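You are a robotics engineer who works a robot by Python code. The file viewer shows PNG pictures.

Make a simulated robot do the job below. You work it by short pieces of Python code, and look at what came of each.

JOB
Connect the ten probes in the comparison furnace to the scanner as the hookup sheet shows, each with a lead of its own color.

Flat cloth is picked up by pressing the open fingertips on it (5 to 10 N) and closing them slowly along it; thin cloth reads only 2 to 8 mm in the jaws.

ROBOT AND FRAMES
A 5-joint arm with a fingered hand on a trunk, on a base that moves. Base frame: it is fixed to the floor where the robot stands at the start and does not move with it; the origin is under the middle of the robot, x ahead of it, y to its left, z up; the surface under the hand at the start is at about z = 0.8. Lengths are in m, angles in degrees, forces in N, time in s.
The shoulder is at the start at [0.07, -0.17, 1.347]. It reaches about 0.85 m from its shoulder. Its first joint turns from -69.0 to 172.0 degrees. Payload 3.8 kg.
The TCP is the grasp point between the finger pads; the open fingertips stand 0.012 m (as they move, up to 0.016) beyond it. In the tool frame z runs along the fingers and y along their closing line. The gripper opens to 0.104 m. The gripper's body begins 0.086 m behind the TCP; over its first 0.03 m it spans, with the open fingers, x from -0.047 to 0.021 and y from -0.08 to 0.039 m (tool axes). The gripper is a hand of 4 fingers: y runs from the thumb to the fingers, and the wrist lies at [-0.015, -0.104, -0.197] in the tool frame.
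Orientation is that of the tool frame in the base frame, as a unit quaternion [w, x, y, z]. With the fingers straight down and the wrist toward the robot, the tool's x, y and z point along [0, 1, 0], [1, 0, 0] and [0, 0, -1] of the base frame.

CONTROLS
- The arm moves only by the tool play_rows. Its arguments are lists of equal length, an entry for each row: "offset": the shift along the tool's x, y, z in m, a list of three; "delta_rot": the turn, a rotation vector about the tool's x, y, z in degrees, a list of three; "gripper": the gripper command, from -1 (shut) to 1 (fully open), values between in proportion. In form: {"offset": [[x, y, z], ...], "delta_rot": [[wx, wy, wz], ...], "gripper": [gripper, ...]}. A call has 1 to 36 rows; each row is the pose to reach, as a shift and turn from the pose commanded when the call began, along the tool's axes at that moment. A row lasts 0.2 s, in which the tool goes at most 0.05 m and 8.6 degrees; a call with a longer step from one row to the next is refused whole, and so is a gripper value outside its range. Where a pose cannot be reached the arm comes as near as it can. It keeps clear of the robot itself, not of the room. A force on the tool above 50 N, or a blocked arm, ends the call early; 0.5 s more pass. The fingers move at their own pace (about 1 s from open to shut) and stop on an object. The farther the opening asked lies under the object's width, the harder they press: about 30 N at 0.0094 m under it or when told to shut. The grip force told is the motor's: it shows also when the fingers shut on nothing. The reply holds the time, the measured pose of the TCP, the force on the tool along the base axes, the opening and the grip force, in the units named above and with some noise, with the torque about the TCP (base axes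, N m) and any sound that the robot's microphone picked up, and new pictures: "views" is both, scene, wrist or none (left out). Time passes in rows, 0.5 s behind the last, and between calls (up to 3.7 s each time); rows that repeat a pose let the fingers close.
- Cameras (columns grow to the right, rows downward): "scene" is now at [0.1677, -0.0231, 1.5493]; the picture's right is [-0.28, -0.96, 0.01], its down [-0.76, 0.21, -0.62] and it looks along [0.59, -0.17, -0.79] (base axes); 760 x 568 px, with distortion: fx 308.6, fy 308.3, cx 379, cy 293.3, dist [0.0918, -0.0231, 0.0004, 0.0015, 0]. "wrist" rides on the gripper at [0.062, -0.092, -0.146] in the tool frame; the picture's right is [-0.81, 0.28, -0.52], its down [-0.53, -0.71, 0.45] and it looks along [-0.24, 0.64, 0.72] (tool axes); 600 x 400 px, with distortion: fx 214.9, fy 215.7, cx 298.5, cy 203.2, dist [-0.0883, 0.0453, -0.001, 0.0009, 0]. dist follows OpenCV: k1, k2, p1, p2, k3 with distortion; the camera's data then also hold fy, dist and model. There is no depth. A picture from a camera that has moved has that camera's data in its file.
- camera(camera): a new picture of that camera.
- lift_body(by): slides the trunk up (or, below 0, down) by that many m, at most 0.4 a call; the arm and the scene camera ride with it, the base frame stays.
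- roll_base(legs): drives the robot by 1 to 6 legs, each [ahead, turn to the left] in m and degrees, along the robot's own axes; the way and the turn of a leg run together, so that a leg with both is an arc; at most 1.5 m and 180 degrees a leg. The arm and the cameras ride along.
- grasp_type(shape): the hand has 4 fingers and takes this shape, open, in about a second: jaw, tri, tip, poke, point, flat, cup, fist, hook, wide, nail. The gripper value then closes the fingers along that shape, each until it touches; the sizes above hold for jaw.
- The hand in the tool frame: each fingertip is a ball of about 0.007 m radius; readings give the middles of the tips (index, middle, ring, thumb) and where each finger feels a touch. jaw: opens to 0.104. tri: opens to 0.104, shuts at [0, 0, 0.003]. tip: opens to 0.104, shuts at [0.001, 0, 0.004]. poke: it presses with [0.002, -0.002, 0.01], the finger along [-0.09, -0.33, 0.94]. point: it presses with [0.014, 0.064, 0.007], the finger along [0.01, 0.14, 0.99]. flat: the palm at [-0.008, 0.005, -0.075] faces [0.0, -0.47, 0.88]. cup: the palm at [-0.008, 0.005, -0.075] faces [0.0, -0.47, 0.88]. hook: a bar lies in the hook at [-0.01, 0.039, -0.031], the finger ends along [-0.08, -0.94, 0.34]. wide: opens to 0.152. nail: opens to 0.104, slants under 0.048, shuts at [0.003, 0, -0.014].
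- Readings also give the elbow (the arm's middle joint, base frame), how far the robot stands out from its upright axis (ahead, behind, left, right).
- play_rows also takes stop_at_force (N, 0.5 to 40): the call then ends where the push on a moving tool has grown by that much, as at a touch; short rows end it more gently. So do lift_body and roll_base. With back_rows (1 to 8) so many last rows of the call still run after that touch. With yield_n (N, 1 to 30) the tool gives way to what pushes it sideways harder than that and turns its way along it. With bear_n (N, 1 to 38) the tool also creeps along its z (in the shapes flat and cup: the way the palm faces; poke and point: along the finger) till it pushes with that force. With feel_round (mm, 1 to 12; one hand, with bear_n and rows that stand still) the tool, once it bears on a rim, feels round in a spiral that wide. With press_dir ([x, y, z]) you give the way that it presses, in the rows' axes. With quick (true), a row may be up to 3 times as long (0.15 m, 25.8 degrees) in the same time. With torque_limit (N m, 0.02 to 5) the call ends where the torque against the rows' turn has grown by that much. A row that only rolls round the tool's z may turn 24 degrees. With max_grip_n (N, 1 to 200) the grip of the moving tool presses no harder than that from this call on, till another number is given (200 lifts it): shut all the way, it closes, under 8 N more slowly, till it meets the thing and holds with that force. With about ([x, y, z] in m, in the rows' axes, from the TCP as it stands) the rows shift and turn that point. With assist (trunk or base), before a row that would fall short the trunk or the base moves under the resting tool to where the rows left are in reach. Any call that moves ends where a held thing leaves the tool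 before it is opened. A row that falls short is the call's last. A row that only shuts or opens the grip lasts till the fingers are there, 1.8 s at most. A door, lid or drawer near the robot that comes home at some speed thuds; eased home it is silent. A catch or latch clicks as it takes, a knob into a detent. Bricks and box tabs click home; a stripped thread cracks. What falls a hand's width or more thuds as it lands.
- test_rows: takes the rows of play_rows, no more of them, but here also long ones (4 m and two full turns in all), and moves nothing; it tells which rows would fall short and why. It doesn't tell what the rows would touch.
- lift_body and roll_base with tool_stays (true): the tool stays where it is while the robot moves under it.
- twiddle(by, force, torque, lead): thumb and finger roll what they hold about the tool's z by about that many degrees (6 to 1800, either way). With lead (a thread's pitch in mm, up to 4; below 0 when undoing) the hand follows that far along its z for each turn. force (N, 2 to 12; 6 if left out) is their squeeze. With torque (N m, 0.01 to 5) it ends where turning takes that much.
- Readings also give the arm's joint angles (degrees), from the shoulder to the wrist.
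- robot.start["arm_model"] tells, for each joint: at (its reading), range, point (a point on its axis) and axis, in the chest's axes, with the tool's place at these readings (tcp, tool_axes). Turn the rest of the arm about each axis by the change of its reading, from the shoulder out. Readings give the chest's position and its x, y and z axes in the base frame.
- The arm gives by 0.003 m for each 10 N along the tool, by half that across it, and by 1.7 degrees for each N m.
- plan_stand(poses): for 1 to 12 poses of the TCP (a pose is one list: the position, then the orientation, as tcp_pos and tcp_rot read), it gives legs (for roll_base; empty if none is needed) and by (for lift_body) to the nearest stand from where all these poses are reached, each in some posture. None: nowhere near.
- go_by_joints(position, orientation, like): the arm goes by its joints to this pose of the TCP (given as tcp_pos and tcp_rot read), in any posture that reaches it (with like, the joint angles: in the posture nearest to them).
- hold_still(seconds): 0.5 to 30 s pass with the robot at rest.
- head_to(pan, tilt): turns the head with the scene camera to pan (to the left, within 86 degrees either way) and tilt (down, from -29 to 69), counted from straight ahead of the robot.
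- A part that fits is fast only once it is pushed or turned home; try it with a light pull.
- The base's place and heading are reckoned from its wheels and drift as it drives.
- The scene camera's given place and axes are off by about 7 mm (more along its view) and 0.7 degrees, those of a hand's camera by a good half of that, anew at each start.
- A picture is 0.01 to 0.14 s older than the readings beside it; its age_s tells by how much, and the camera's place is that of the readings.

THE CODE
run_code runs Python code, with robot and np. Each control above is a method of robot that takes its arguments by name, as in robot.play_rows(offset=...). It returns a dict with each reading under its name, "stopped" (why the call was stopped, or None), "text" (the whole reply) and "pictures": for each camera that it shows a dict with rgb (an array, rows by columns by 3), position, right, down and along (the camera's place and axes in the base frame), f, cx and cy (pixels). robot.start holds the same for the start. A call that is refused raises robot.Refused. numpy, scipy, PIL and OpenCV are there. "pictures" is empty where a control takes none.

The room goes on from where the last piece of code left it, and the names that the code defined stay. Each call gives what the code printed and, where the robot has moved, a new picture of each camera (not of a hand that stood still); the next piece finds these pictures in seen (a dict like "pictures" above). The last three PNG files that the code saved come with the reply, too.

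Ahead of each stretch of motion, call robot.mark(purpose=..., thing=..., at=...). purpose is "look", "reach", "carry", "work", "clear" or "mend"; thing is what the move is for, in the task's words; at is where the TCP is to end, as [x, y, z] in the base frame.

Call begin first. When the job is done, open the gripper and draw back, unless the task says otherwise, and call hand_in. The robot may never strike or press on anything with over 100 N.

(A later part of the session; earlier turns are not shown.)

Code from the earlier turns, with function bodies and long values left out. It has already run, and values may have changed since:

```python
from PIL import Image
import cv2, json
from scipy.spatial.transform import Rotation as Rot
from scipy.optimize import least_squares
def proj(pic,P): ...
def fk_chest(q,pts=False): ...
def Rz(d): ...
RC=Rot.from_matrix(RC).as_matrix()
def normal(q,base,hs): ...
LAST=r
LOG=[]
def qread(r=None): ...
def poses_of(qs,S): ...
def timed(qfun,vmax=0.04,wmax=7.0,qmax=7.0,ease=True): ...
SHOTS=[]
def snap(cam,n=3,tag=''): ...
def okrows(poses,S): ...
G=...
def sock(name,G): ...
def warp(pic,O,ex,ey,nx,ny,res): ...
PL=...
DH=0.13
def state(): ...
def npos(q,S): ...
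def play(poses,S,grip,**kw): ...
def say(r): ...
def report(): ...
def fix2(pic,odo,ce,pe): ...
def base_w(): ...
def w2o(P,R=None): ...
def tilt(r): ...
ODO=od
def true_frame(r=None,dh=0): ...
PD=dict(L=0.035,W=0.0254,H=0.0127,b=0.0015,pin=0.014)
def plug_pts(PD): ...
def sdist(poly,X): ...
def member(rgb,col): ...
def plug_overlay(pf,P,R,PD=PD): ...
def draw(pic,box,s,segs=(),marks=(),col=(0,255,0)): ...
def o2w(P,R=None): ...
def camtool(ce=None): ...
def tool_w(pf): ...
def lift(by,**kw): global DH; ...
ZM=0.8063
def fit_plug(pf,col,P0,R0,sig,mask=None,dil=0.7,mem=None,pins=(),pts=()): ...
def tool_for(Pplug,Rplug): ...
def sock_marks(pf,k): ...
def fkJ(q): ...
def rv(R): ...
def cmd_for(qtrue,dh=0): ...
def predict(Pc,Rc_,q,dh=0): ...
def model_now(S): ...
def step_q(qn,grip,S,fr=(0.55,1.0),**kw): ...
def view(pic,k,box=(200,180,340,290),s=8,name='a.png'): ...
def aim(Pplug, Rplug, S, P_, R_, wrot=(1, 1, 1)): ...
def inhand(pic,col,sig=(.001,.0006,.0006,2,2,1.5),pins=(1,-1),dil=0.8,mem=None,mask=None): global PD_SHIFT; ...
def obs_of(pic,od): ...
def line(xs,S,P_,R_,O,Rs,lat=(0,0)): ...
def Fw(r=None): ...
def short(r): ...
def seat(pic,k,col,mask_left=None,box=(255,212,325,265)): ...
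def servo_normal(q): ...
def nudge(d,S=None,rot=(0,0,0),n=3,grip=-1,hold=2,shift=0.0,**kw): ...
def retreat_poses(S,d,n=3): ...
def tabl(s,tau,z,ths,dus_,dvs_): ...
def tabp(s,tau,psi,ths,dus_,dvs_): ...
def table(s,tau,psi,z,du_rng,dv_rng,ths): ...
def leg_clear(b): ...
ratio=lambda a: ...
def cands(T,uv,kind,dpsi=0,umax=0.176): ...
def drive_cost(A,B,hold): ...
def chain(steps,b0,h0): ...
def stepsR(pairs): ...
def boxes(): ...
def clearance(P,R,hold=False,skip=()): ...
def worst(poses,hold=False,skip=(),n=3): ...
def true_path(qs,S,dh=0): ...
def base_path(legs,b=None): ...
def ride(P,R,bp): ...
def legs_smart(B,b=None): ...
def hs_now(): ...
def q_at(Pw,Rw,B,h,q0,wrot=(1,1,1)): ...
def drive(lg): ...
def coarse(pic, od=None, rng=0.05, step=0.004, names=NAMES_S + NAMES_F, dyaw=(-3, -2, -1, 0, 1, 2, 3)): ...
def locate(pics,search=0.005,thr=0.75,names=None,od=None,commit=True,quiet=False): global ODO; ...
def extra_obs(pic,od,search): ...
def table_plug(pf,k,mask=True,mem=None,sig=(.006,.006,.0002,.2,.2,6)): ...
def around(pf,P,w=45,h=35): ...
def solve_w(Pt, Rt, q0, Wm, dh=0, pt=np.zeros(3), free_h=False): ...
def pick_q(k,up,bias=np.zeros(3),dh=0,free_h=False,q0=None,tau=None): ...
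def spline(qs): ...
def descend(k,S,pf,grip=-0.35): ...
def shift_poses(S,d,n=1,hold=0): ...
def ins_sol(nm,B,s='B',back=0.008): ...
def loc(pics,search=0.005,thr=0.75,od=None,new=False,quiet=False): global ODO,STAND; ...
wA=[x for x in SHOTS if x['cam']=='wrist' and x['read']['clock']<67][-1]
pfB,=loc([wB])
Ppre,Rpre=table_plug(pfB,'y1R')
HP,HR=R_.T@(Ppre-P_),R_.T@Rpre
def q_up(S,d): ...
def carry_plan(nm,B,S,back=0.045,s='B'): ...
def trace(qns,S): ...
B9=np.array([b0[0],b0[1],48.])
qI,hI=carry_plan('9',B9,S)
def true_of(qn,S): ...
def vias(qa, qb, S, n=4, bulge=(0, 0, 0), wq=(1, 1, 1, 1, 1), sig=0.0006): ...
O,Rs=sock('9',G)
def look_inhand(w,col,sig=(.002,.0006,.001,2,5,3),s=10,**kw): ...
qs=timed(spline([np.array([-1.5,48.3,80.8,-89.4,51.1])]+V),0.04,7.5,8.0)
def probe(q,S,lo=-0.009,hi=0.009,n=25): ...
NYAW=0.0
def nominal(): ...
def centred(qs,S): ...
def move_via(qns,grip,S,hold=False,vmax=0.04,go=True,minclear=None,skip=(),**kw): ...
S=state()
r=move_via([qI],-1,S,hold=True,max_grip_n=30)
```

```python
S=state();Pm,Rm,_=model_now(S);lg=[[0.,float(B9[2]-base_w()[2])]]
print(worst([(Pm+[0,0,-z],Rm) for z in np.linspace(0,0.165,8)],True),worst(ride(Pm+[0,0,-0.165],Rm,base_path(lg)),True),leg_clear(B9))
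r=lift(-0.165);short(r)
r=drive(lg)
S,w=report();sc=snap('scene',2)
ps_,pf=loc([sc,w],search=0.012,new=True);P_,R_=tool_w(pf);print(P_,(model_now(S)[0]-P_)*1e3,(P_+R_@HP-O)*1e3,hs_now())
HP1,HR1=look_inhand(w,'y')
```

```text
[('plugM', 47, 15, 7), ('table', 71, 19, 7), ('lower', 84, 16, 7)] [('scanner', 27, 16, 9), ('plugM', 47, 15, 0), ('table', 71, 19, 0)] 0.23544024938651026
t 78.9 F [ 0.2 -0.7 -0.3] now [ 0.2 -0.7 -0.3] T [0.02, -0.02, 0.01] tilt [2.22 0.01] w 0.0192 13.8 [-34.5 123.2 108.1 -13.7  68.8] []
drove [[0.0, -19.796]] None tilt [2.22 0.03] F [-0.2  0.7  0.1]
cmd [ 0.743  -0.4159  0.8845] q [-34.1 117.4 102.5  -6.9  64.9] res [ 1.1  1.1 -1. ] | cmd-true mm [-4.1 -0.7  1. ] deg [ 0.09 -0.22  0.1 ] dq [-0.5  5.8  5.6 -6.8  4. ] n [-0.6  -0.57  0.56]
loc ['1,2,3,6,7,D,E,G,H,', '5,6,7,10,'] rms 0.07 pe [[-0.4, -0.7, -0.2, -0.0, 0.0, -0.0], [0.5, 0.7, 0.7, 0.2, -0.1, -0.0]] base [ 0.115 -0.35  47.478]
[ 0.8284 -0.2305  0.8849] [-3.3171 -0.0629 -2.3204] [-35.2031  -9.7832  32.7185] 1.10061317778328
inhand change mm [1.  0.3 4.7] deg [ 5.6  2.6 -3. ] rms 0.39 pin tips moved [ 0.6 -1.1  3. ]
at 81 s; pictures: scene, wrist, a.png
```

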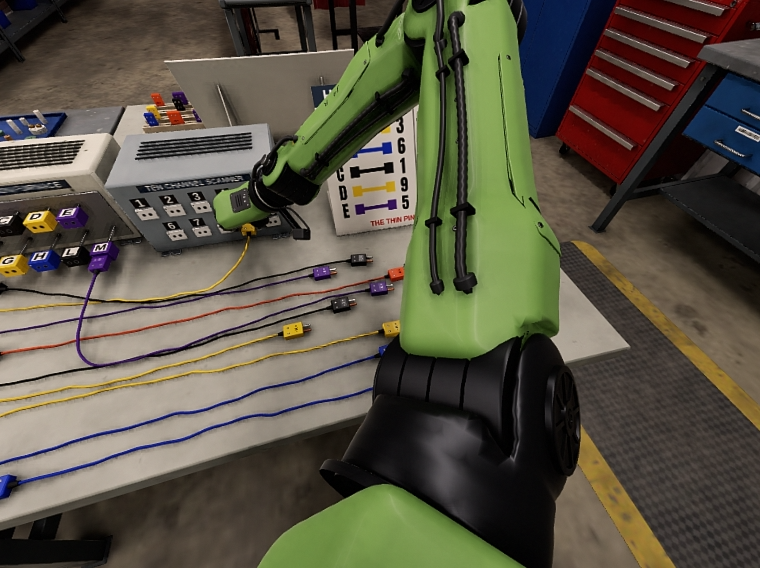

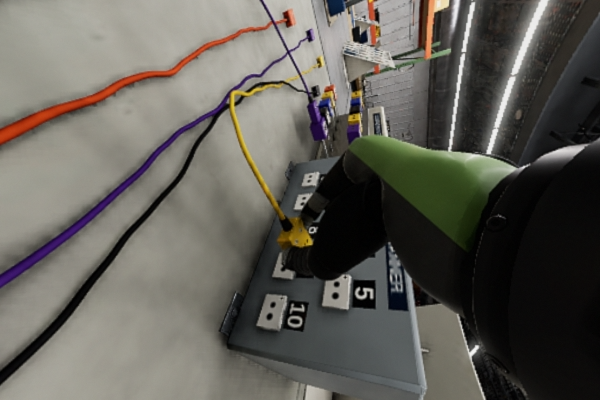

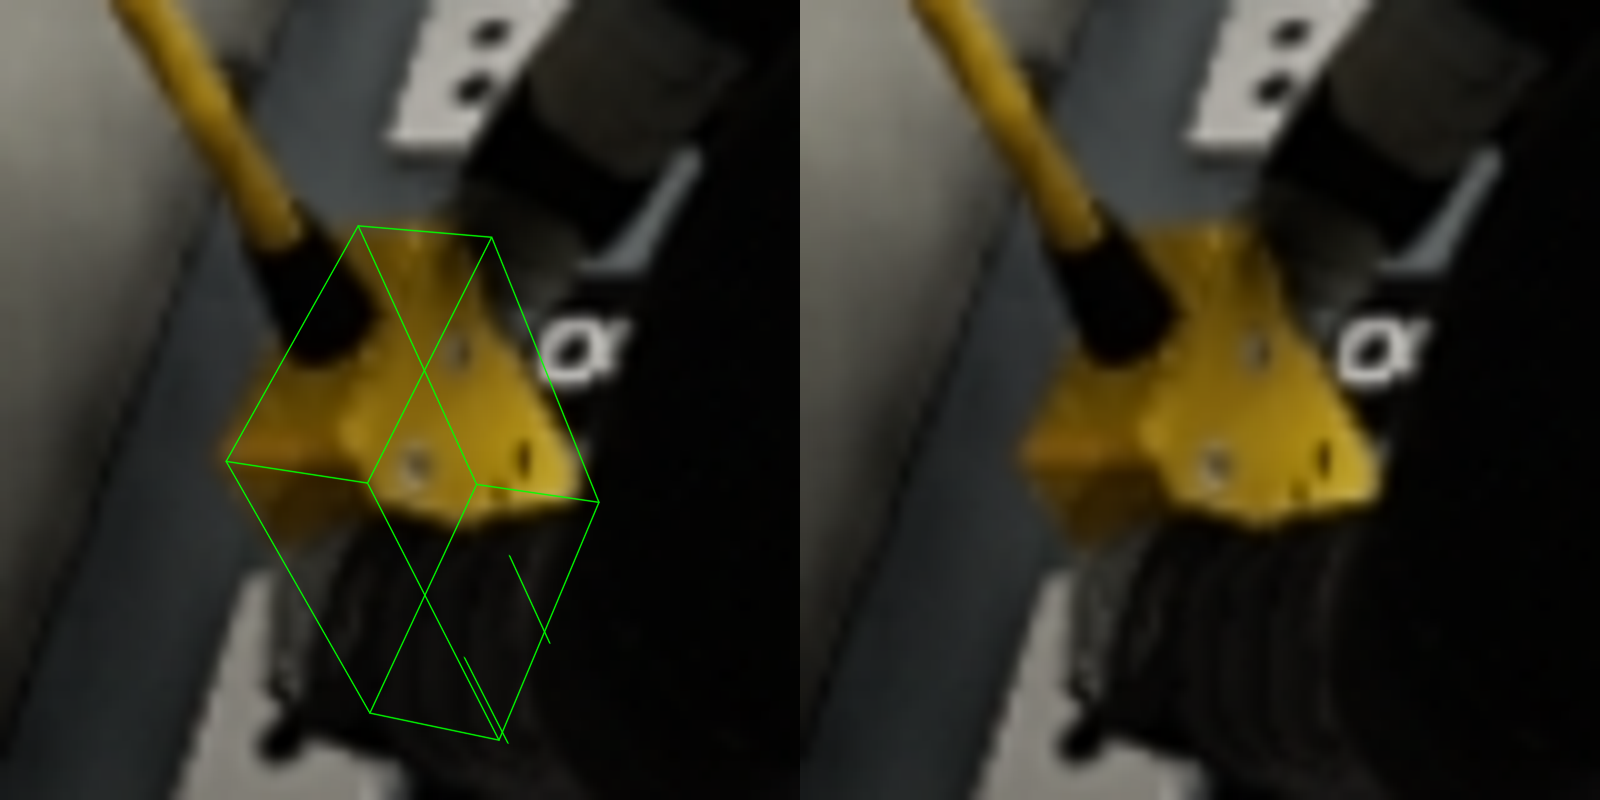

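```python
wH=w;pfH=pf
ODO_now=ODO.copy()
ims=[]
Ptop=Ppre+Rpre@[-0.0175,0,0.00635]
ims.append(warp(pfB,Ptop,Rpre[:,0],-Rpre[:,1],450,350,0.0001))
Pq,Rq=fit_plug(pfB,'p',np.array([*PL['p1R'][:2],ZM])+Rz(-88)[:,0]*0.0175,Rz(-88),(.006,.006,.0002,.2,.2,6),None)[:2]
ims.append(warp(pfB,Pq+Rq@[-0.0175,0,0.00635],Rq[:,0],-Rq[:,1],450,350,0.0001))
def gridit(im):
    im=np.ascontiguousarray(im).copy();h,w_=im.shape[:2]
    cv2.rectangle(im,(w_//2-175,h//2-127),(w_//2+175,h//2+127),(0,255,0),1);return im
pfA=fix2(wA,ODO*0+pfB.get('odo',ODO) if False else ODO,None,np.zeros(6))
Image.fromarray(np.hstack([gridit(x) for x in ims])).resize((1800,700),Image.BICUBIC).save('a.png')
print([(x['id'],x['cam'],x['read']['clock']) for x in SHOTS])
```

```text
[(0, 'scene', 0.9), (1, 'wrist', 0.9), (2, 'scene', 2.6), (3, 'wrist', 2.6), (4, 'wrist', 4.4), (5, 'wrist', 6.2), (6, 'scene', 6.2), (7, 'wrist', 8.8), (8, 'scene', 8.8), (9, 'wrist', 16.2), (10, 'scene', 16.2), (11, 'wrist', 17.8), (12, 'wrist', 17.8), (13, 'wrist', 20.4), (14, 'wrist', 22.2), (15, 'wrist', 23.3), (16, 'wrist', 25.5), (17, 'wrist', 25.5), (18, 'wrist', 29.3), (19, 'wrist', 29.3), (20, 'wrist', 32.5), (21, 'wrist', 33.7), (22, 'wrist', 36.4), (23, 'scene', 36.4), (24, 'wrist', 41.3), (25, 'wrist', 42.5), (26, 'wrist', 44.4), (27, 'wrist', 46.4), (28, 'wrist', 47.1), (29, 'wrist', 48.2), (30, 'wrist', 49.5), (31, 'wrist', 51.2), (32, 'wrist', 52.1), (33, 'wrist', 54.5), (34, 'scene', 54.5), (35, 'wrist', 66.3), (36, 'scene', 66.3), (37, 'wrist', 66.3), (38, 'scene', 66.3), (39, 'wrist', 68.1), (40, 'wrist', 69.0), (41, 'wrist', 69.7), (42, 'wrist', 70.6), (43, 'wrist', 74.1), (44, 'wrist', 80.5), (45, 'scene', 80.5)]
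at 81 s; pictures: a.png
```

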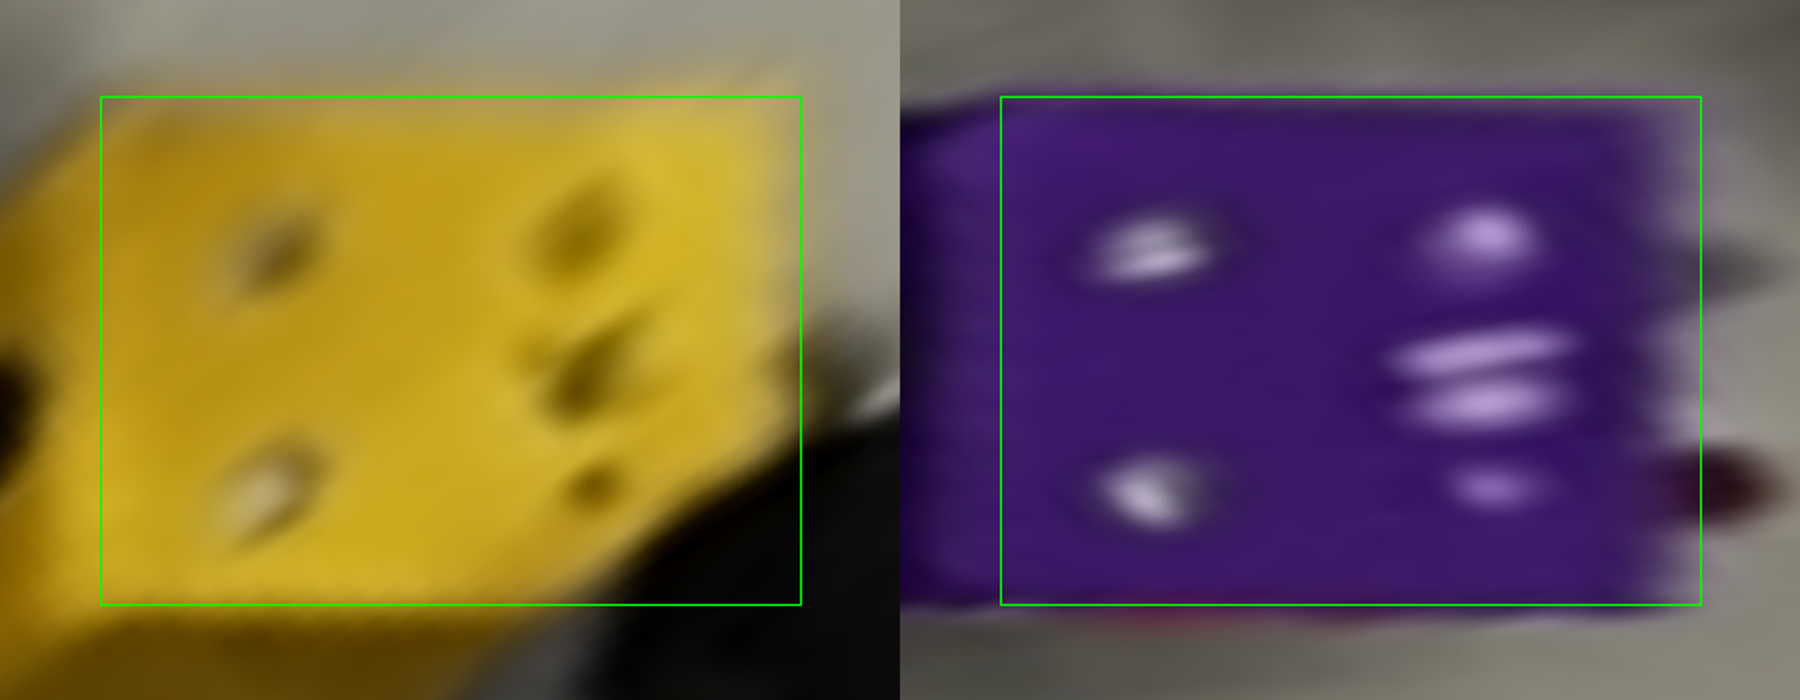

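```python
FEAT={'s+':(-0.0265,0.006,0.00635),'s-':(-0.0265,-0.006,0.00635),'+':(-0.0108,0.0063,0.00635),'-':(-0.0108,-0.0063,0.00635)}
def blob(pic,uv,col,kind,rad=3.6):
    # centre of a small mark on the plug's top, against the plug's own colour round it
    x=pic['rgb'].astype(float);c=np.array(uv,float);mem=member(pic['rgb'],col) if col!='k' else None
    for it in range(4):
        i0,j0=int(round(c[0])),int(round(c[1]));X,Y=np.meshgrid(np.arange(i0-5,i0+6),np.arange(j0-5,j0+6));d=np.hypot(X-c[0],Y-c[1]);pt=x[Y,X]
        ring=(d>2.4)&(d<4.2);bg=np.median(pt[ring],0)
        if col=='y' and kind in'+-': a=(bg[:2].sum()-pt[...,:2].sum(2))
        elif col in 'yo': a=pt[...,2]/(pt[...,0]+15)-bg[2]/(bg[0]+15)
        else: a=(pt[...,:2].sum(2)-bg[:2].sum())
        a=np.clip(a,0,None);a=np.clip(a-0.25*a[d<2.2].max(),0,None)*np.clip((rad-0.8-d)/0.8,0,1)
        if a.sum()<=0: return None
        c=np.array([(a*X).sum(),(a*Y).sum()])/a.sum()
    return c
def static_mask(ct,P,R,s='B'):
    m=np.zeros((400,600),np.uint8)
    if s=='B': cv2.fillPoly(m,[np.array([(280,249),(290,244),(297,244),(301,245),(311,242),(313,228),(320,212),(345,212),(345,290),(275,290)],np.int32)],1)
    a,b=proj(ct,P+np.array([[-0.034,0,0],[-0.07,0,0]])@R.T);cv2.line(m,tuple(np.round(a).astype(int).tolist()),tuple(np.round(b).astype(int).tolist()),1,15)
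    return m>0
def held(pic,col,P0,R0,feats=('s+','s-','+'),edges=True,tips=None,verbose=True,man={},wedge=0.9,ysig=0.0004,asig=(1.5,1.5)):
    ct=dict(camtool(),rgb=pic['rgb']);tips=np.array(pic['read']['fingertips']) if tips is None else tips
    mid=(tips[0]+tips[3])/2+[0,YMID,0];sy=np.sign(R0[1,1]);ax=np.array([0,1.,0])*sy
    P,R=P0.copy(),R0.copy();V=plug_pts(PD);mem=member(pic['rgb'],col) if col!='k' else None;piv=R0.T@(mid-P0)
    def pose(x): R=R0@Rot.from_rotvec(np.radians(x[3:])).as_matrix();return P0+R0@(x[:3]*1e-3+piv)-R@piv,R
    x=np.zeros(6)
    for it,(blur,w) in enumerate(((2.0,7),(0.9,4),(0.6,3),(0.6,3))):
        P,R=pose(x);pts={}
        if it>0 or not(edges and mem is not None):
            for k in feats:
                b=man.get(k);b=blob(pic,proj(ct,P+R@np.array(FEAT[k])),col,k) if b is None else np.array(b)
                if b is not None: pts[k]=b
        if edges and mem is not None:
            uv=proj(ct,P+V@R.T);lo=np.floor(uv.min(0)-w-2).astype(int);hi=np.ceil(uv.max(0)+w+2).astype(int)
            X,Y=np.meshgrid(np.arange(lo[0],hi[0]+1),np.arange(lo[1],hi[1]+1));X=np.c_[X.ravel(),Y.ravel()];k=(abs(sdist(uv,X)-0.7)<w)&~static_mask(ct,P,R,'B' if sy>0 else 'A')[X[:,1],X[:,0]];X=X[k];m=mem[X[:,1],X[:,0]]
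        def f(x):
            P,R=pose(x);r=[]
            if edges and mem is not None: r+=list((1/(1+np.exp(np.clip((sdist(proj(ct,P+V@R.T),X)-0.7)/blur*1.6,-30,30)))-m)/wedge)
            for k,b in pts.items(): r+=list((proj(ct,P+R@np.array(FEAT[k]))-b)/0.2)
            l=R.T@(mid-P);a=R.T@ax
            return np.r_[r,l[1]/ysig,np.degrees(a[0])/asig[0],np.degrees(a[2])/asig[1],x[0]/4,x[2]/3,x[4]/8]
        s=least_squares(f,x,loss='soft_l1',jac='3-point',diff_step=None);x=s.x
    P,R=pose(x);l=R.T@(mid-P)
    if verbose: print('held: pinch in plug',(l*1e3).round(1),'tau %.1f yaw %.1f roll %.1f'%(np.degrees(np.arctan2(R[2,0],-R[2,2])),np.degrees((R.T@ax)[0]),np.degrees((R.T@ax)[2])),'res',{k:(proj(ct,P+R@np.array(FEAT[k]))-b).round(1).tolist() for k,b in pts.items()},'pin tip',((P+R[:,0]*0.015)*1e3).round(1))
    box=(265,205,325,265);im=draw(pic,box,10,plug_overlay(ct,P,R),[(proj(ct,P+np.array([FEAT[k] for k in FEAT])@R.T),(255,0,0))]+([(np.array(list(pts.values())),(0,255,255))] if pts else []))
    return P,R,im
YMID=0.0
HP0,HR0=HP.copy(),HR.copy();ims=[]
for i in (42,43,44):
    P,R,im=held(SHOTS[i],'y',HP0,HR0);ims.append(im)
    held(SHOTS[i],'y',P,R,edges=False)
Image.fromarray(np.hstack(ims)).save('a.png')
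```

```text
held: pinch in plug [-18.9   0.4   1.9] tau 36.6 yaw 2.9 roll -0.8 res {'s+': [0.7, 0.0], 's-': [-0.1, -1.1], '+': [-0.2, -0.0]} pin tip [-24.7   2.3  25. ]
held: pinch in plug [-20.4   0.1   2.6] tau 33.6 yaw 4.8 roll 1.5 res {'s+': [0.1, 0.6], 's-': [-0.1, -0.3], '+': [-0.0, -0.0]} pin tip [-26.6   3.7  25. ]
held: pinch in plug [-17.7  -0.    1.1] tau 37.4 yaw 1.2 roll -5.5 res {'s+': [1.0, -0.7], 's-': [0.1, -0.1], '+': [-0.2, 0.1]} pin tip [-25.5   0.6  24.8]
held: pinch in plug [-19.   -0.1   1.5] tau 32.8 yaw 1.2 roll -1.0 res {'s+': [-0.1, -0.5], 's-': [0.1, 0.1], '+': [-0.0, 0.2]} pin tip [-27.9   0.6  23.8]
held: pinch in plug [-18.3  -0.1   1.5] tau 36.1 yaw 0.4 roll -3.6 res {'s+': [0.7, 0.0], 's-': [0.2, -0.3], '+': [0.1, -0.1]} pin tip [-26.3   0.4  24.4]
held: pinch in plug [-18.7   0.1   1.7] tau 33.9 yaw 0.5 roll -1.0 res {'s+': [-0.1, 0.1], 's-': [0.1, -0.1], '+': [-0.0, -0.0]} pin tip [-27.3   0.2  23.8]
at 81 s; pictures: a.png
```

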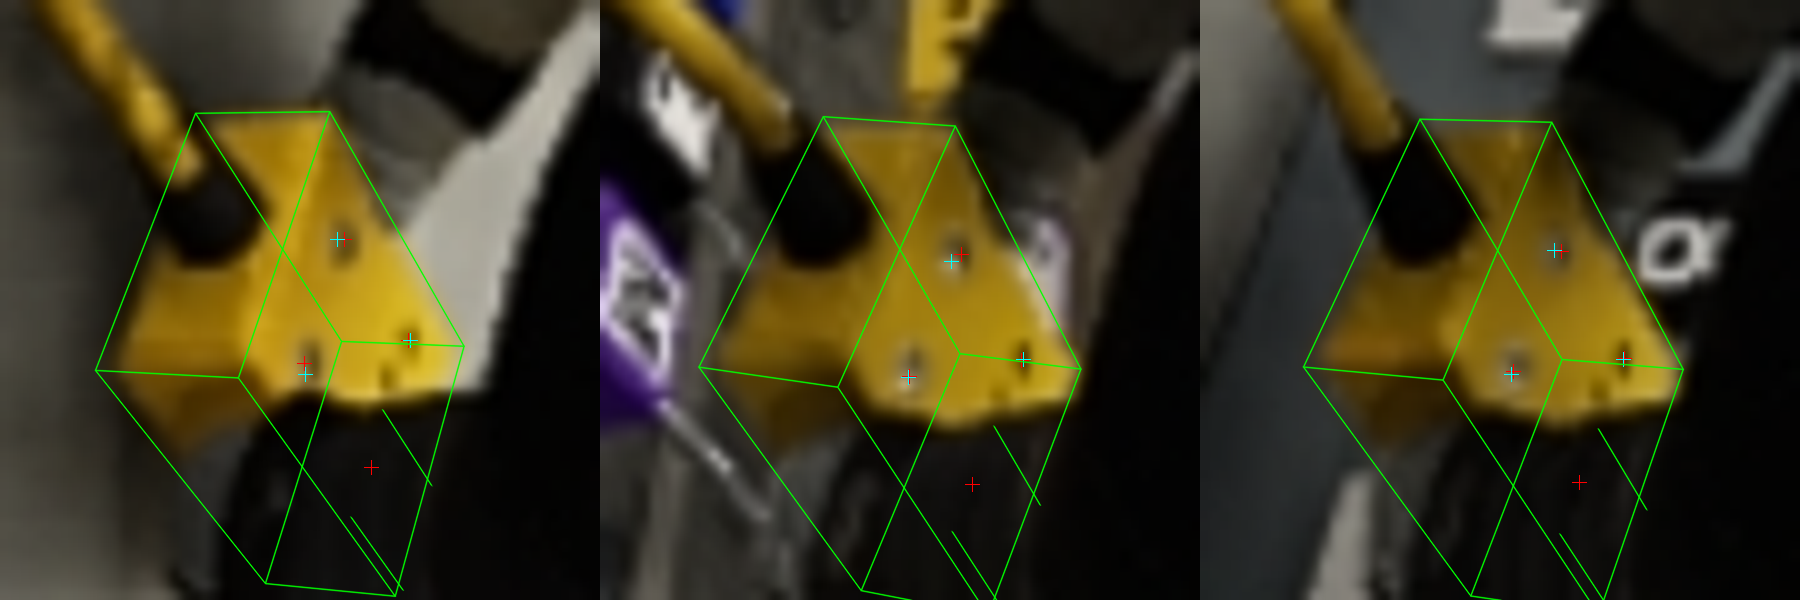

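```python
Pa,Ra,_=held(SHOTS[44],'y',HP0,HR0,asig=(0.7,0.5));Pb,Rb_,_=held(SHOTS[44],'y',Pa,Ra,edges=False,asig=(0.7,0.5))
HP=(Pa+Pb)/2;HR=Rot.from_matrix([Ra,Rb_]).mean().as_matrix()
def aim2(Pplug,Rplug,S,P_,R_,dh=0.,wrot=(1,1,1),q0=None):
    # true joints that take the plug's front to Pplug; dh=None frees the trunk
    Pm,Rm,qm=model_now(S);Rb=Rm@R_.T;Pt=Pplug+(Pm-P_);Rt=Rb@Rplug@HR.T;hp=R_@HP
    def f(x):
        c,Rch=true_frame(dh=x[5] if dh is None else dh);p1,R1=fk_chest(x[:5]);P,R=o2w(c+Rch@p1,Rch@R1)
        return np.r_[P+Rb.T@R@(HP+HR[:,0]*LEADX)-Pt-Rplug[:,0]*LEADX,0.02*np.array(wrot)*rv(R@Rt.T)]
    s=least_squares(f,np.r_[qm if q0 is None else q0,0.],x_scale=[1]*5+[0.01],xtol=1e-12,ftol=1e-14,gtol=1e-14)
    return s.x[:5],(s.x[5] if dh is None else dh),np.degrees(s.fun[3:]/0.02/np.array(wrot))
LEADX=0.010
def prealign(nm,S,P_,R_,xref=-0.007,xto=-0.022,go=True,yaw=0.0):
    O,Rs=sock(nm,G);q,dh,e=aim2(O+Rs[:,0]*xref,Rz(yaw)@Rs,S,P_,R_,None)
    q2,_,e2=aim2(O+Rs[:,0]*xto,Rs,S,P_,R_,dh,q0=q);q3,_,e3=aim2(O+Rs[:,0]*0.008,Rs,S,P_,R_,dh,q0=q)
    qn,ep,_=cmd_for(q2,dh);print('dh %.1f'%(dh*1e3),'q',q.round(),'turn at start',e2.round(1),'at end',e3.round(1),'e %.0f..%.0f'%(ep*1e3,cmd_for(q3,dh)[1]*1e3))
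    if not go: return
    r=move_via([qn],-1,S,hold=True,max_grip_n=200)
    if r is None or r['stopped']: return r
    if abs(dh)>0.0015: r=lift(dh);short(r)
    return r
prealign('9',S,P_,R_,go=False)
```

```text
held: pinch in plug [-18.6   0.    1.5] tau 34.6 yaw 0.0 roll -0.5 res {'s+': [0.3, -0.0], 's-': [0.5, -0.4], '+': [0.1, -0.1]} pin tip [-27.   -0.   23.9]
held: pinch in plug [-18.8   0.1   1.7] tau 33.4 yaw 0.2 roll -0.2 res {'s+': [-0.1, 0.1], 's-': [0.1, -0.2], '+': [-0.0, 0.0]} pin tip [-27.5   0.   23.6]
dh -35.9 q [-40. 131.  99.  -6.  77.] turn at start [ 1.5 -0.6  0.5] at end [-1.5  0.3 -0.7] e 5..11
at 81 s; pictures: none, as the robot has not moved
```

```python
r=prealign('9',S,P_,R_)
def check(nm,col,refit=True,**kw):
    global S,w,pf,P_,R_,HP,HR
    S,w=report();pf,=loc([w]);P_,R_=tool_w(pf);O,Rs=sock(nm,G)
    if refit:
        Pa,Ra,im=held(w,col,HP,HR,asig=(0.7,0.5),**kw)
        if col!='k': Pb,Rb_,_=held(w,col,Pa,Ra,edges=False,asig=(0.7,0.5),**kw)
        else: Pb,Rb_=Pa,Ra
        Pn,Rn=(Pa+Pb)/2,Rot.from_matrix([Ra,Rb_]).mean().as_matrix()
        print('new estimate moves the pin tips by',(HR.T@(Pn+Rn[:,0]*0.015-HP-HR[:,0]*0.015)*1e3).round(1));globals()['HPn'],globals()['HRn']=Pn,Rn
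    print('face-socket mm',((P_+R_@HP-O)*1e3).round(1),'pin tips',((P_+R_@(HP+HR[:,0]*0.015)-O)*1e3).round(1),'deg',np.degrees(rv(R_@HR@Rs.T)).round(1),'model-seen',((model_now(S)[0]-P_)*1e3).round(1))
    ct=dict(camtool(),rgb=w['rgb']);box=(255,200,335,290)
    Image.fromarray(np.hstack([draw(w,box,10,plug_overlay(ct,HP,HR),[(sock_marks(pf,nm),(255,255,0))]),draw(w,box,10)])).save('a.png')
check('9','y')
```

```text
dh -35.9 q [-40. 131.  99.  -6.  77.] turn at start [ 1.5 -0.6  0.5] at end [-1.5  0.3 -0.7] e 5..11
path rows 1 offset [5] min ratio 0.15 band -1..4 clear [('scanner', 10, 16, 0), ('sheet', 69, 13, 0), ('table', 72, 3, 0)] 
t 81.3 F [ 0.8 -0.7 -1.4] now [ 0.8 -0.7 -1.4] T [-0.01, 0.04, -0.01] tilt [2.19 0.05] w 0.0194 13.6 [-37.5 128.7 103.6  -9.2  74.7] []
t 82.5 F [ 0.4  0.1 -1.1] now [ 0.4  0.1 -1.1] T [0.01, -0.01, 0.01] tilt [2.22 0.01] w 0.0194 13.3 [-37.8 128.7 103.3  -9.2  74.6] []
cmd [ 0.7542 -0.4107  0.8529] q [-37.1 123.6  97.9  -2.1  71.4] res [ 1.2  1.  -1.1] | cmd-true mm [-5.2 -2.1  5.6] deg [0.03 0.27 0.23] dq [-0.7  5.1  5.4 -7.1  3.2] n [-0.63 -0.52  0.57]
loc ['5,10,'] rms 0.07 pe [[0.4, -0.3, 1.4, 0.1, -0.0, -0.0]] base [ 0.115 -0.35  47.513]
held: pinch in plug [-18.9   0.1   1.6] tau 35.4 yaw 0.5 roll -0.7 res {'s+': [0.4, -0.3], 's-': [0.4, -0.5], '+': [0.0, 0.0]} pin tip [-27.    0.2  24.5]
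held: pinch in plug [-19.4   0.    2. ] tau 33.9 yaw 0.9 roll -0.1 res {'s+': [-0.1, 0.0], 's-': [0.1, -0.2], '+': [-0.0, 0.2]} pin tip [-27.7   0.5  24.4]
new estimate moves the pin tips by [ 0.5  0.3 -0.5]
face-socket mm [-23.8  -0.9  -0.9] pin tips [-8.8 -0.8 -0.6] deg [ 1.4 -1.   0.3] model-seen [-2.3  1.8 -0.4]
at 82 s; pictures: scene, wrist, a.png
```

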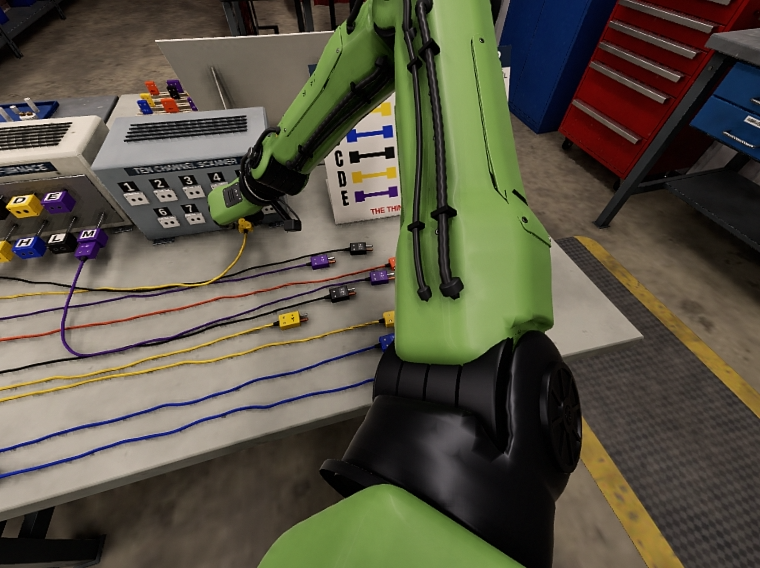

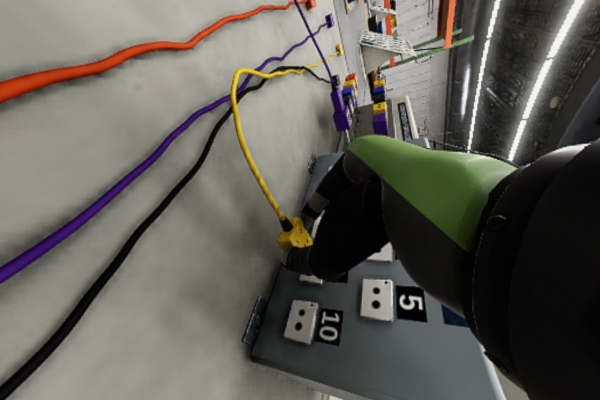

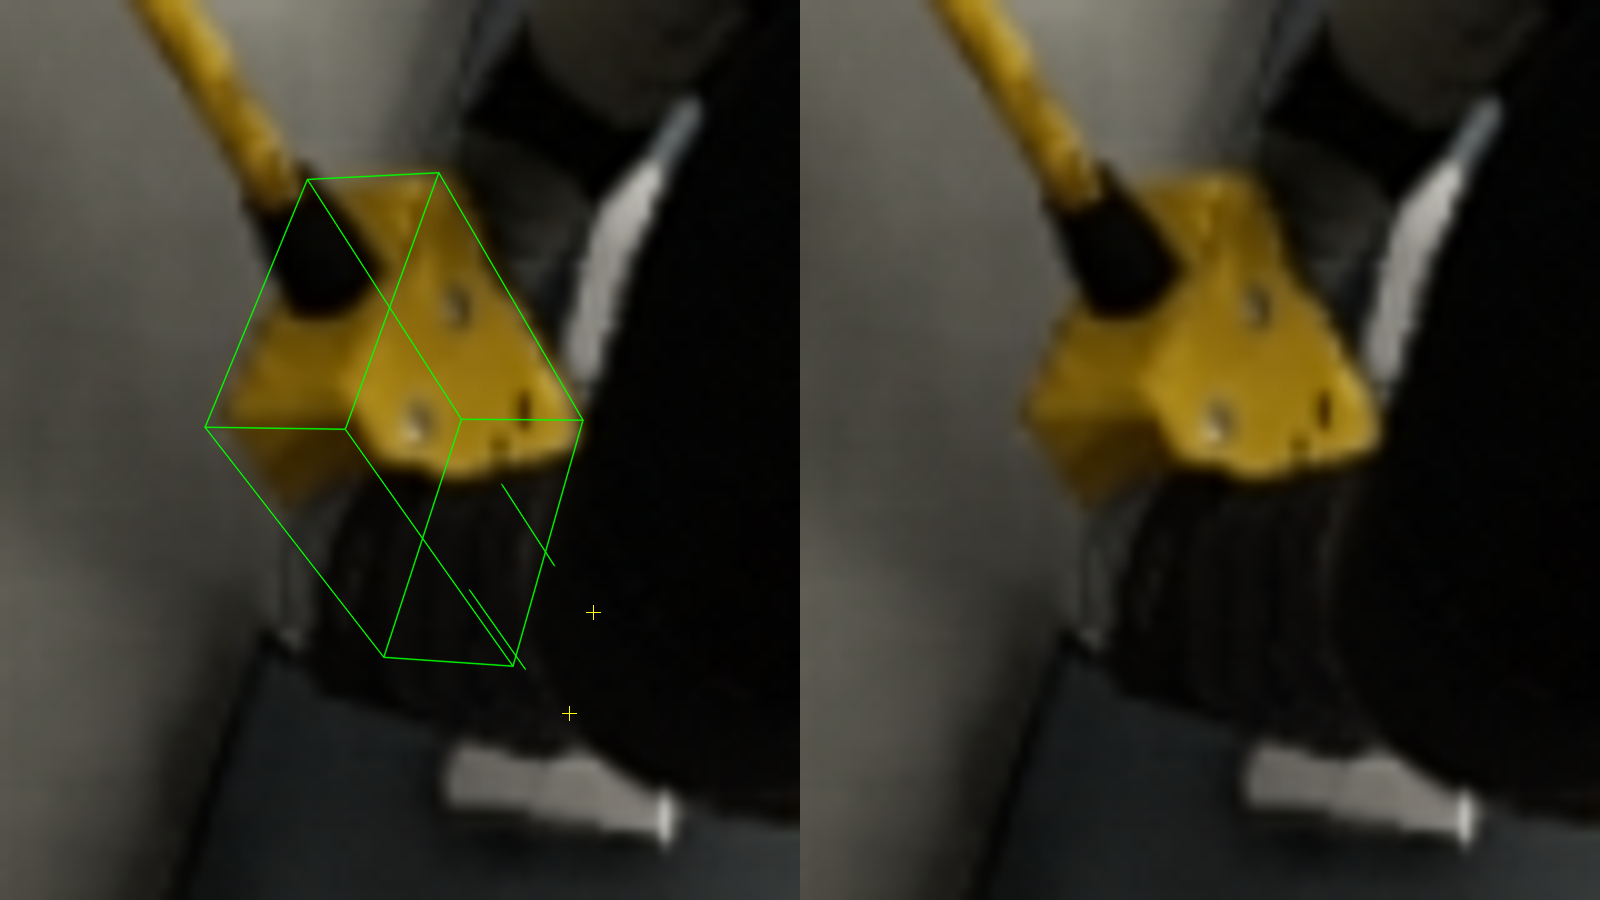

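```python
HP=(HP+HPn)/2;HR=Rot.from_matrix([HR,HRn]).mean().as_matrix()
def rel_poses(qts,S):
    # commands for these true joints, carrying along what the present command is off the model
    Pm,Rm,qm=model_now(S);Pq,Rq0=poses_of([cmd_for(qm)[0]],S)[0];dP,dR=S['P']-Pq,S['R']@Rq0.T
    return [(P+dP,dR@R) for P,R in poses_of([cmd_for(q)[0] for q in qts],S)]
def stroke(nm,pts,S,P_,R_,hold=1,grip=-1,go=True,**kw):
    # pts: (x, y, z, yaw) of the plug's face against the socket
    O,Rs=sock(nm,G);qts=[];q=None;es=[]
    for x,y,z,yw in pts:
        q,_,e=aim2(O+Rs@np.array([x,y,z])*1e-3+Rs[:,0]*LEADX-Rz(yw)@Rs[:,0]*LEADX,Rz(yw)@Rs,S,P_,R_,0.,q0=q);qts.append(q);es.append(e)
    ps=rel_poses(qts,S);ps+=[ps[-1]]*hold;f=okrows(ps,S);print('turn left',es[0].round(1),es[-1].round(1),'e %.0f'%(cmd_for(qts[-1])[1]*1e3),f or '')
    if f or not go: return None
    r=play(ps,S,grip,**kw);short(r);return r
robot.mark(purpose='work',thing='push the yellow plug into scanner channel 9',at=w2o(tool_for(*sock('9',G))[0]).tolist())
r=stroke('9',[(x,0,0,0) for x in (-20,-16.5,-13.5,-11)],S,P_,R_,hold=2)
check('9','y');print(LAST['fingertips'],LAST['touch'])
```

```text
turn left [ 1.2 -0.4  0.4] [ 0.3 -0.1  0.1] e 7 
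t 83.7 F [-1.   1.2  0.2] now [-1.1  0.3 -0.1] T [0.04, -0.01, 0.01] tilt [2.22 0.02] w 0.0194 13.5 [-38.7 130.3  99.5  -5.2  76.5] []
cmd [ 0.765  -0.4138  0.8561] q [-38.6 125.7  94.6   0.7  73.5] res [ 1.4  1.  -1.2] | cmd-true mm [-5.8 -3.4  7.1] deg [-0.52 -0.06 -0.23] dq [-0.1  4.6  4.9 -5.9  3. ] n [-0.66 -0.49  0.57]
loc ['5,10,'] rms 0.07 pe [[0.6, -0.1, 1.1, 0.1, -0.0, -0.0]] base [ 0.116 -0.35  47.526]
held: pinch in plug [-18.8   0.1   1.5] tau 34.7 yaw 0.5 roll -0.5 res {'s+': [0.2, -0.4], 's-': [0.1, -0.2], '+': [0.0, 0.0]} pin tip [-27.2   0.2  24. ]
held: pinch in plug [-19.4  -0.    1.9] tau 33.9 yaw 0.6 roll -0.0 res {'s+': [-0.0, -0.1], 's-': [0.0, -0.0], '+': [-0.0, 0.2]} pin tip [-27.7   0.4  24.3]
new estimate moves the pin tips by [ 0.2  0.1 -0. ]
face-socket mm [-11.6  -0.1  -0.2] pin tips [ 3.4  0.1 -0.3] deg [0.7 0.4 0.5] model-seen [ 0.   3.7 -2.1]
[[-0.0002, 0.0173, 0.0038], [-0.0098, -0.0017, -0.0593], [-0.0245, -0.0035, -0.0652], [-0.0003, -0.0173, 0.0033]] [[-0.0001, 0.013, 0.0042], None, None, [0.0008, -0.0119, 0.0034]]
at 84 s; pictures: scene, wrist, a.png
```

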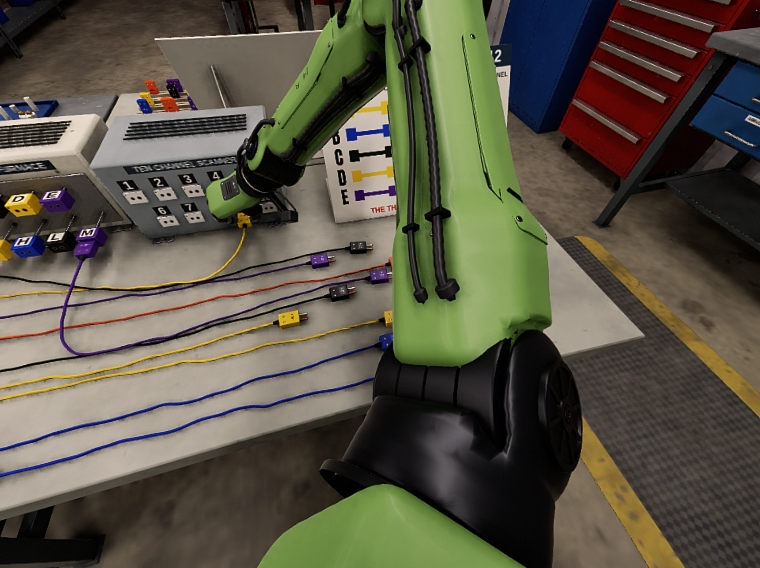

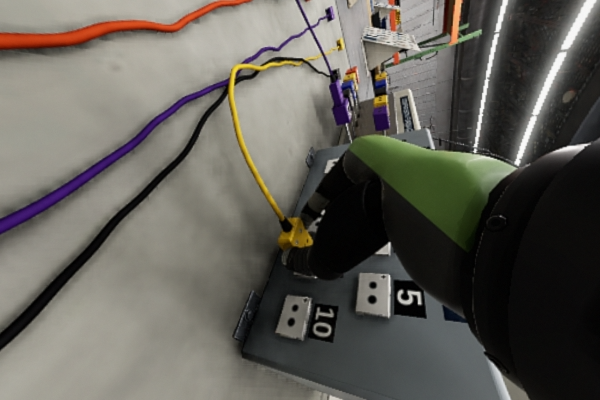

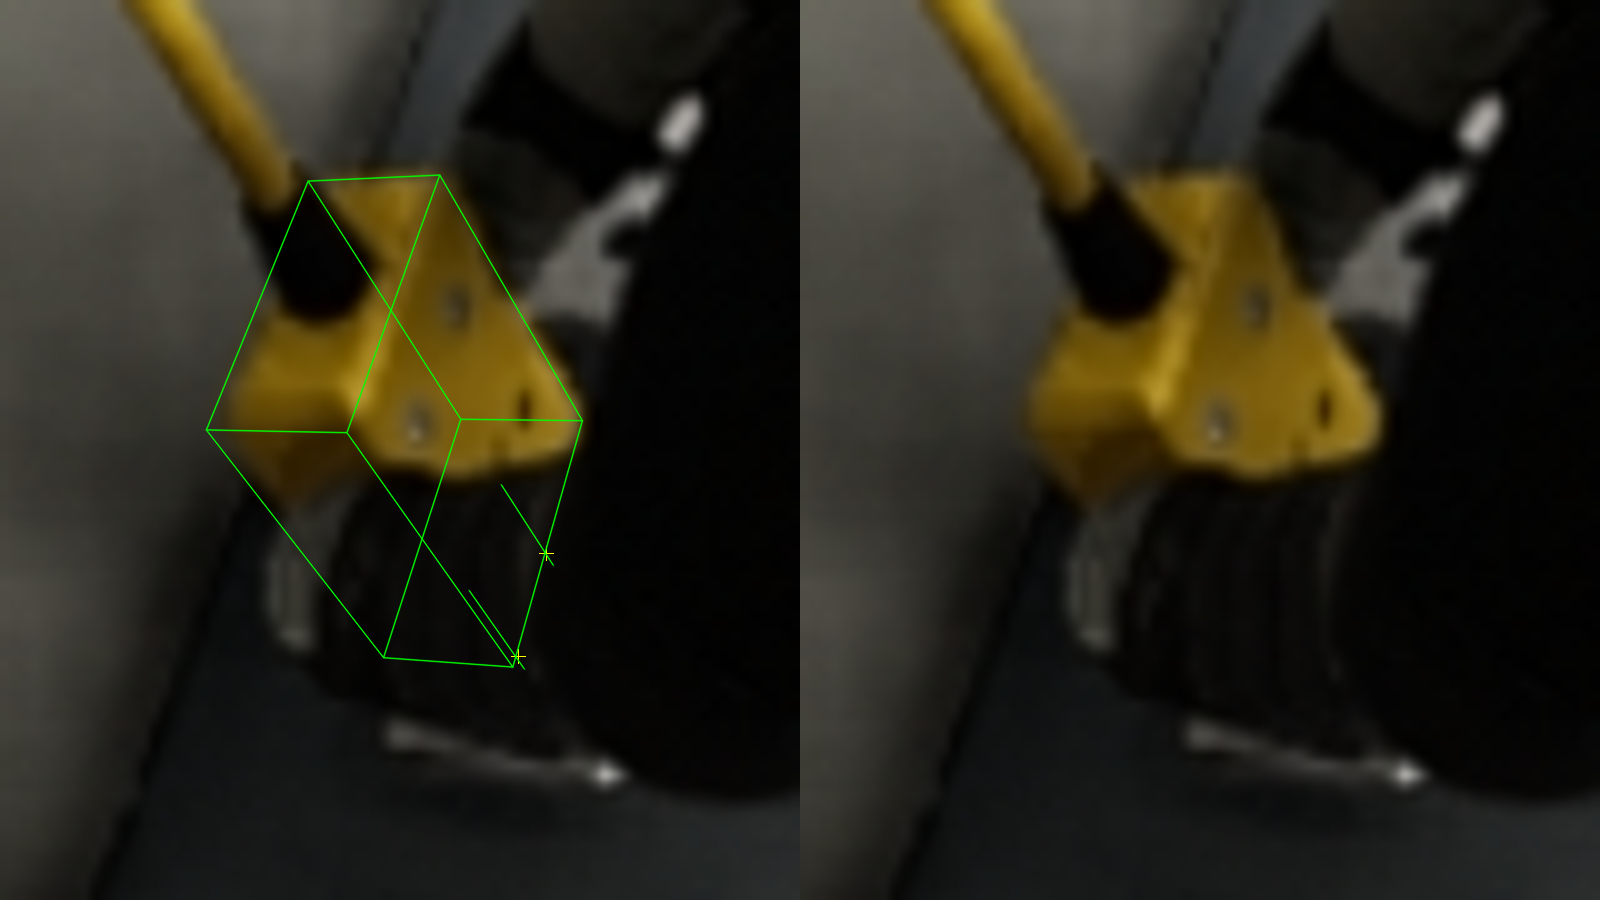

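```python
CJ=np.radians([0.072,0.05,0.10,0.42,1.0])
def give(F,q=None):
    q=qread() if q is None else q;c,Rch=true_frame();p1,R1,Jp,Jr=fkJ(q);M=Rz(ODO[2])@Rch;Jp=M@Jp;Jr=M@Jr
    dq=CJ*(Jp.T@np.array(F,float));return Jp@dq,np.degrees(Jr@dq),np.degrees(dq)
for F in ([-17,0,0],[0,10,0],[0,0,10]):
    d,a,dq=give(F);print(F,(d*1e3).round(1),a.round(2),dq.round(2))
stroke('9',[(x,y,z,yw) for x,y,z,yw in [(-6,0,0,0.5),(-1,0,0,2),(4,0,0,3),(9,0,0,4)]],S,P_,R_,go=False)
print(np.array(LAST['fingertips']),HP,HR)
```

```text
[-17, 0, 0] [-11.7   1.8  -6.9] [-0.18  2.16  0.97] [-0.19  0.01  0.76  1.41  0.58]
[0, 10, 0] [-1.1  0.9  0.7] [0.04 0.13 0.14] [0.1  0.11 0.09 0.15 0.12]
[0, 0, 10] [4.  0.7 5.2] [ 0.25 -0.84 -0.24] [ 0.37  0.1  -0.21 -0.38 -0.12]
turn left [-0.  0. -0.] [-2.8  0.3 -1.4] e 14 
[[-0.0002  0.0173  0.0038]
 [-0.0098 -0.0017 -0.0593]
 [-0.0245 -0.0035 -0.0652]
 [-0.0003 -0.0173  0.0033]] [-0.0149  0.0001  0.0156] [[-0.8257  0.0017 -0.5641]
 [ 0.0069  1.     -0.0071]
 [ 0.5641 -0.0098 -0.8257]]
at 84 s; pictures: scene, wrist
```

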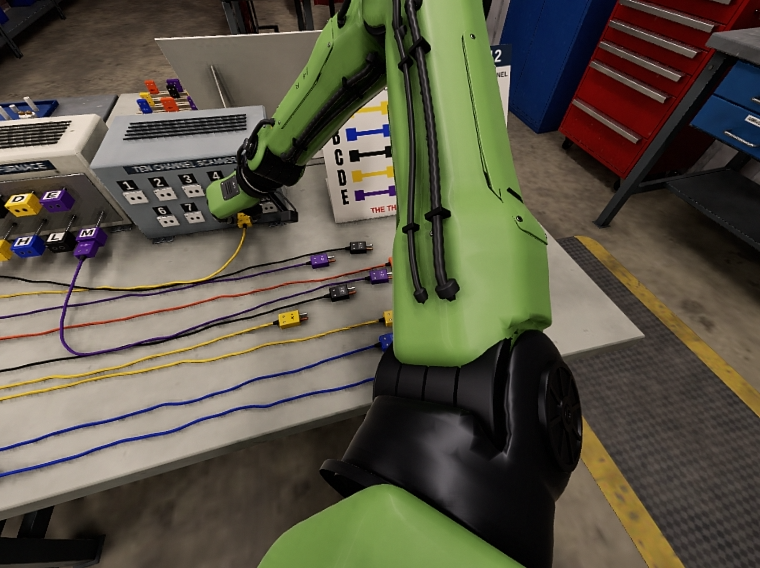

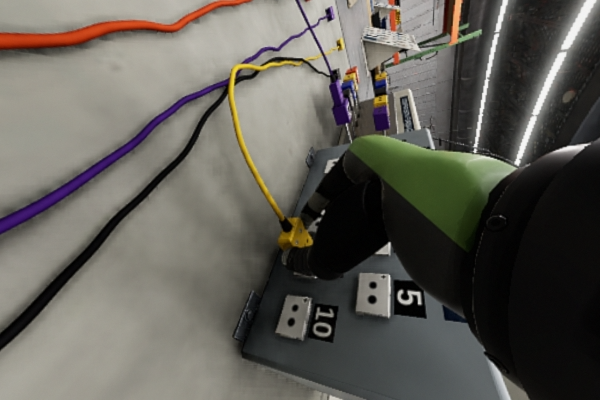

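```python
def push(nm,pts,S,P_,R_,hold=1,go=True,side=1,lat=(0,0),yawk=0.22,cs=1.0,**kw):
    # pts: (face x in mm, force in N) ; the command leads by what the arm and the fingers give
    O,Rs=sock(nm,G);qts=[];q=None
    for x,F in pts:
        yw=side*yawk*F;Pp_=O+Rs@np.array([x+0.15*F,lat[0],lat[1]])*1e-3
        # the pinch, not the plug's front, stays on the socket's axis when the hand is yawed
        back=Rs[:,0]*0.019;Pf=Pp_-back+Rz(yw)@back
        q,_,e=aim2(Pf,Rz(yw)@Rs,S,P_,R_,0.,q0=q);qts.append(q-cs*give([-F,0,0],q)[2])
    ps=rel_poses(qts,S);ps+=[ps[-1]]*hold;f=okrows(ps,S);print('turn left',e.round(1),'e %.0f'%(cmd_for(qts[-1])[1]*1e3),'cmd shift',(Rz(ODO[2])@(ps[-1][0]-S['P'])*1e3).round(1),f or '')
    if f or not go: return None
    r=play(ps,S,-1,**kw);short(r);return r
qfree=qread().copy();Pfree=P_.copy()
r=push('9',[(-8,0),(-8,4),(-7.5,8),(-7,12),(-6,14)],S,P_,R_,hold=2)
check('9','y');print(LAST['fingertips'],LAST['touch'])
```

```text
turn left [-1.4  0.2 -0.6] e 13 cmd shift [15.5 -1.7  7.6] 
t 85.2 F [-15.2  -0.3  -3.4] now [-15.3  -2.   -3. ] T [-0.02, 0.09, 0.07] tilt [ 2.14 -0.07] w 0.0177 29.9 [-40.  132.   96.9  -3.2  75.5] []
cmd [ 0.7798 -0.4184  0.8635] q [-39.5 127.3  91.4   2.7  72.2] res [ 1.2  0.8 -1. ] | cmd-true mm [-0.8 -7.4 10.5] deg [-0.41 -0.69 -0.57] dq [-0.5  4.7  5.5 -5.9  3.3] n [-0.69 -0.45  0.57]
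loc ['5,10,'] rms 0.07 pe [[-0.2, -0.7, 0.2, 0.1, 0.0, -0.0]] base [ 0.116 -0.35  47.486]
held: pinch in plug [-17.2   0.3   1.7] tau 38.8 yaw -0.2 roll -2.7 res {'s+': [0.2, -0.0], 's-': [0.2, -0.2], '+': [0.1, -0.2]} pin tip [-22.2   0.   25.2]
held: pinch in plug [-18.1   0.1   2.1] tau 37.3 yaw -0.3 roll -0.3 res {'s+': [-0.3, 0.1], 's-': [0.3, -0.1], '+': [0.0, -0.1]} pin tip [-23.2   0.1  25.3]
new estimate moves the pin tips by [-3.1 -0.1 -3.6]
face-socket mm [-2.7  1.   3.4] pin tips [12.3  1.5  3.6] deg [-1.5 -0.9  2. ] model-seen [6.9 0.5 2.8]
[[0.0009, 0.0173, 0.0041], [-0.0098, -0.0017, -0.0593], [-0.0245, -0.0035, -0.0652], [0.0028, -0.0166, 0.0032]] [[0.001, 0.0133, 0.0045], None, None, [0.0024, -0.0122, 0.0025]]
at 85 s; pictures: scene, wrist, a.png
```

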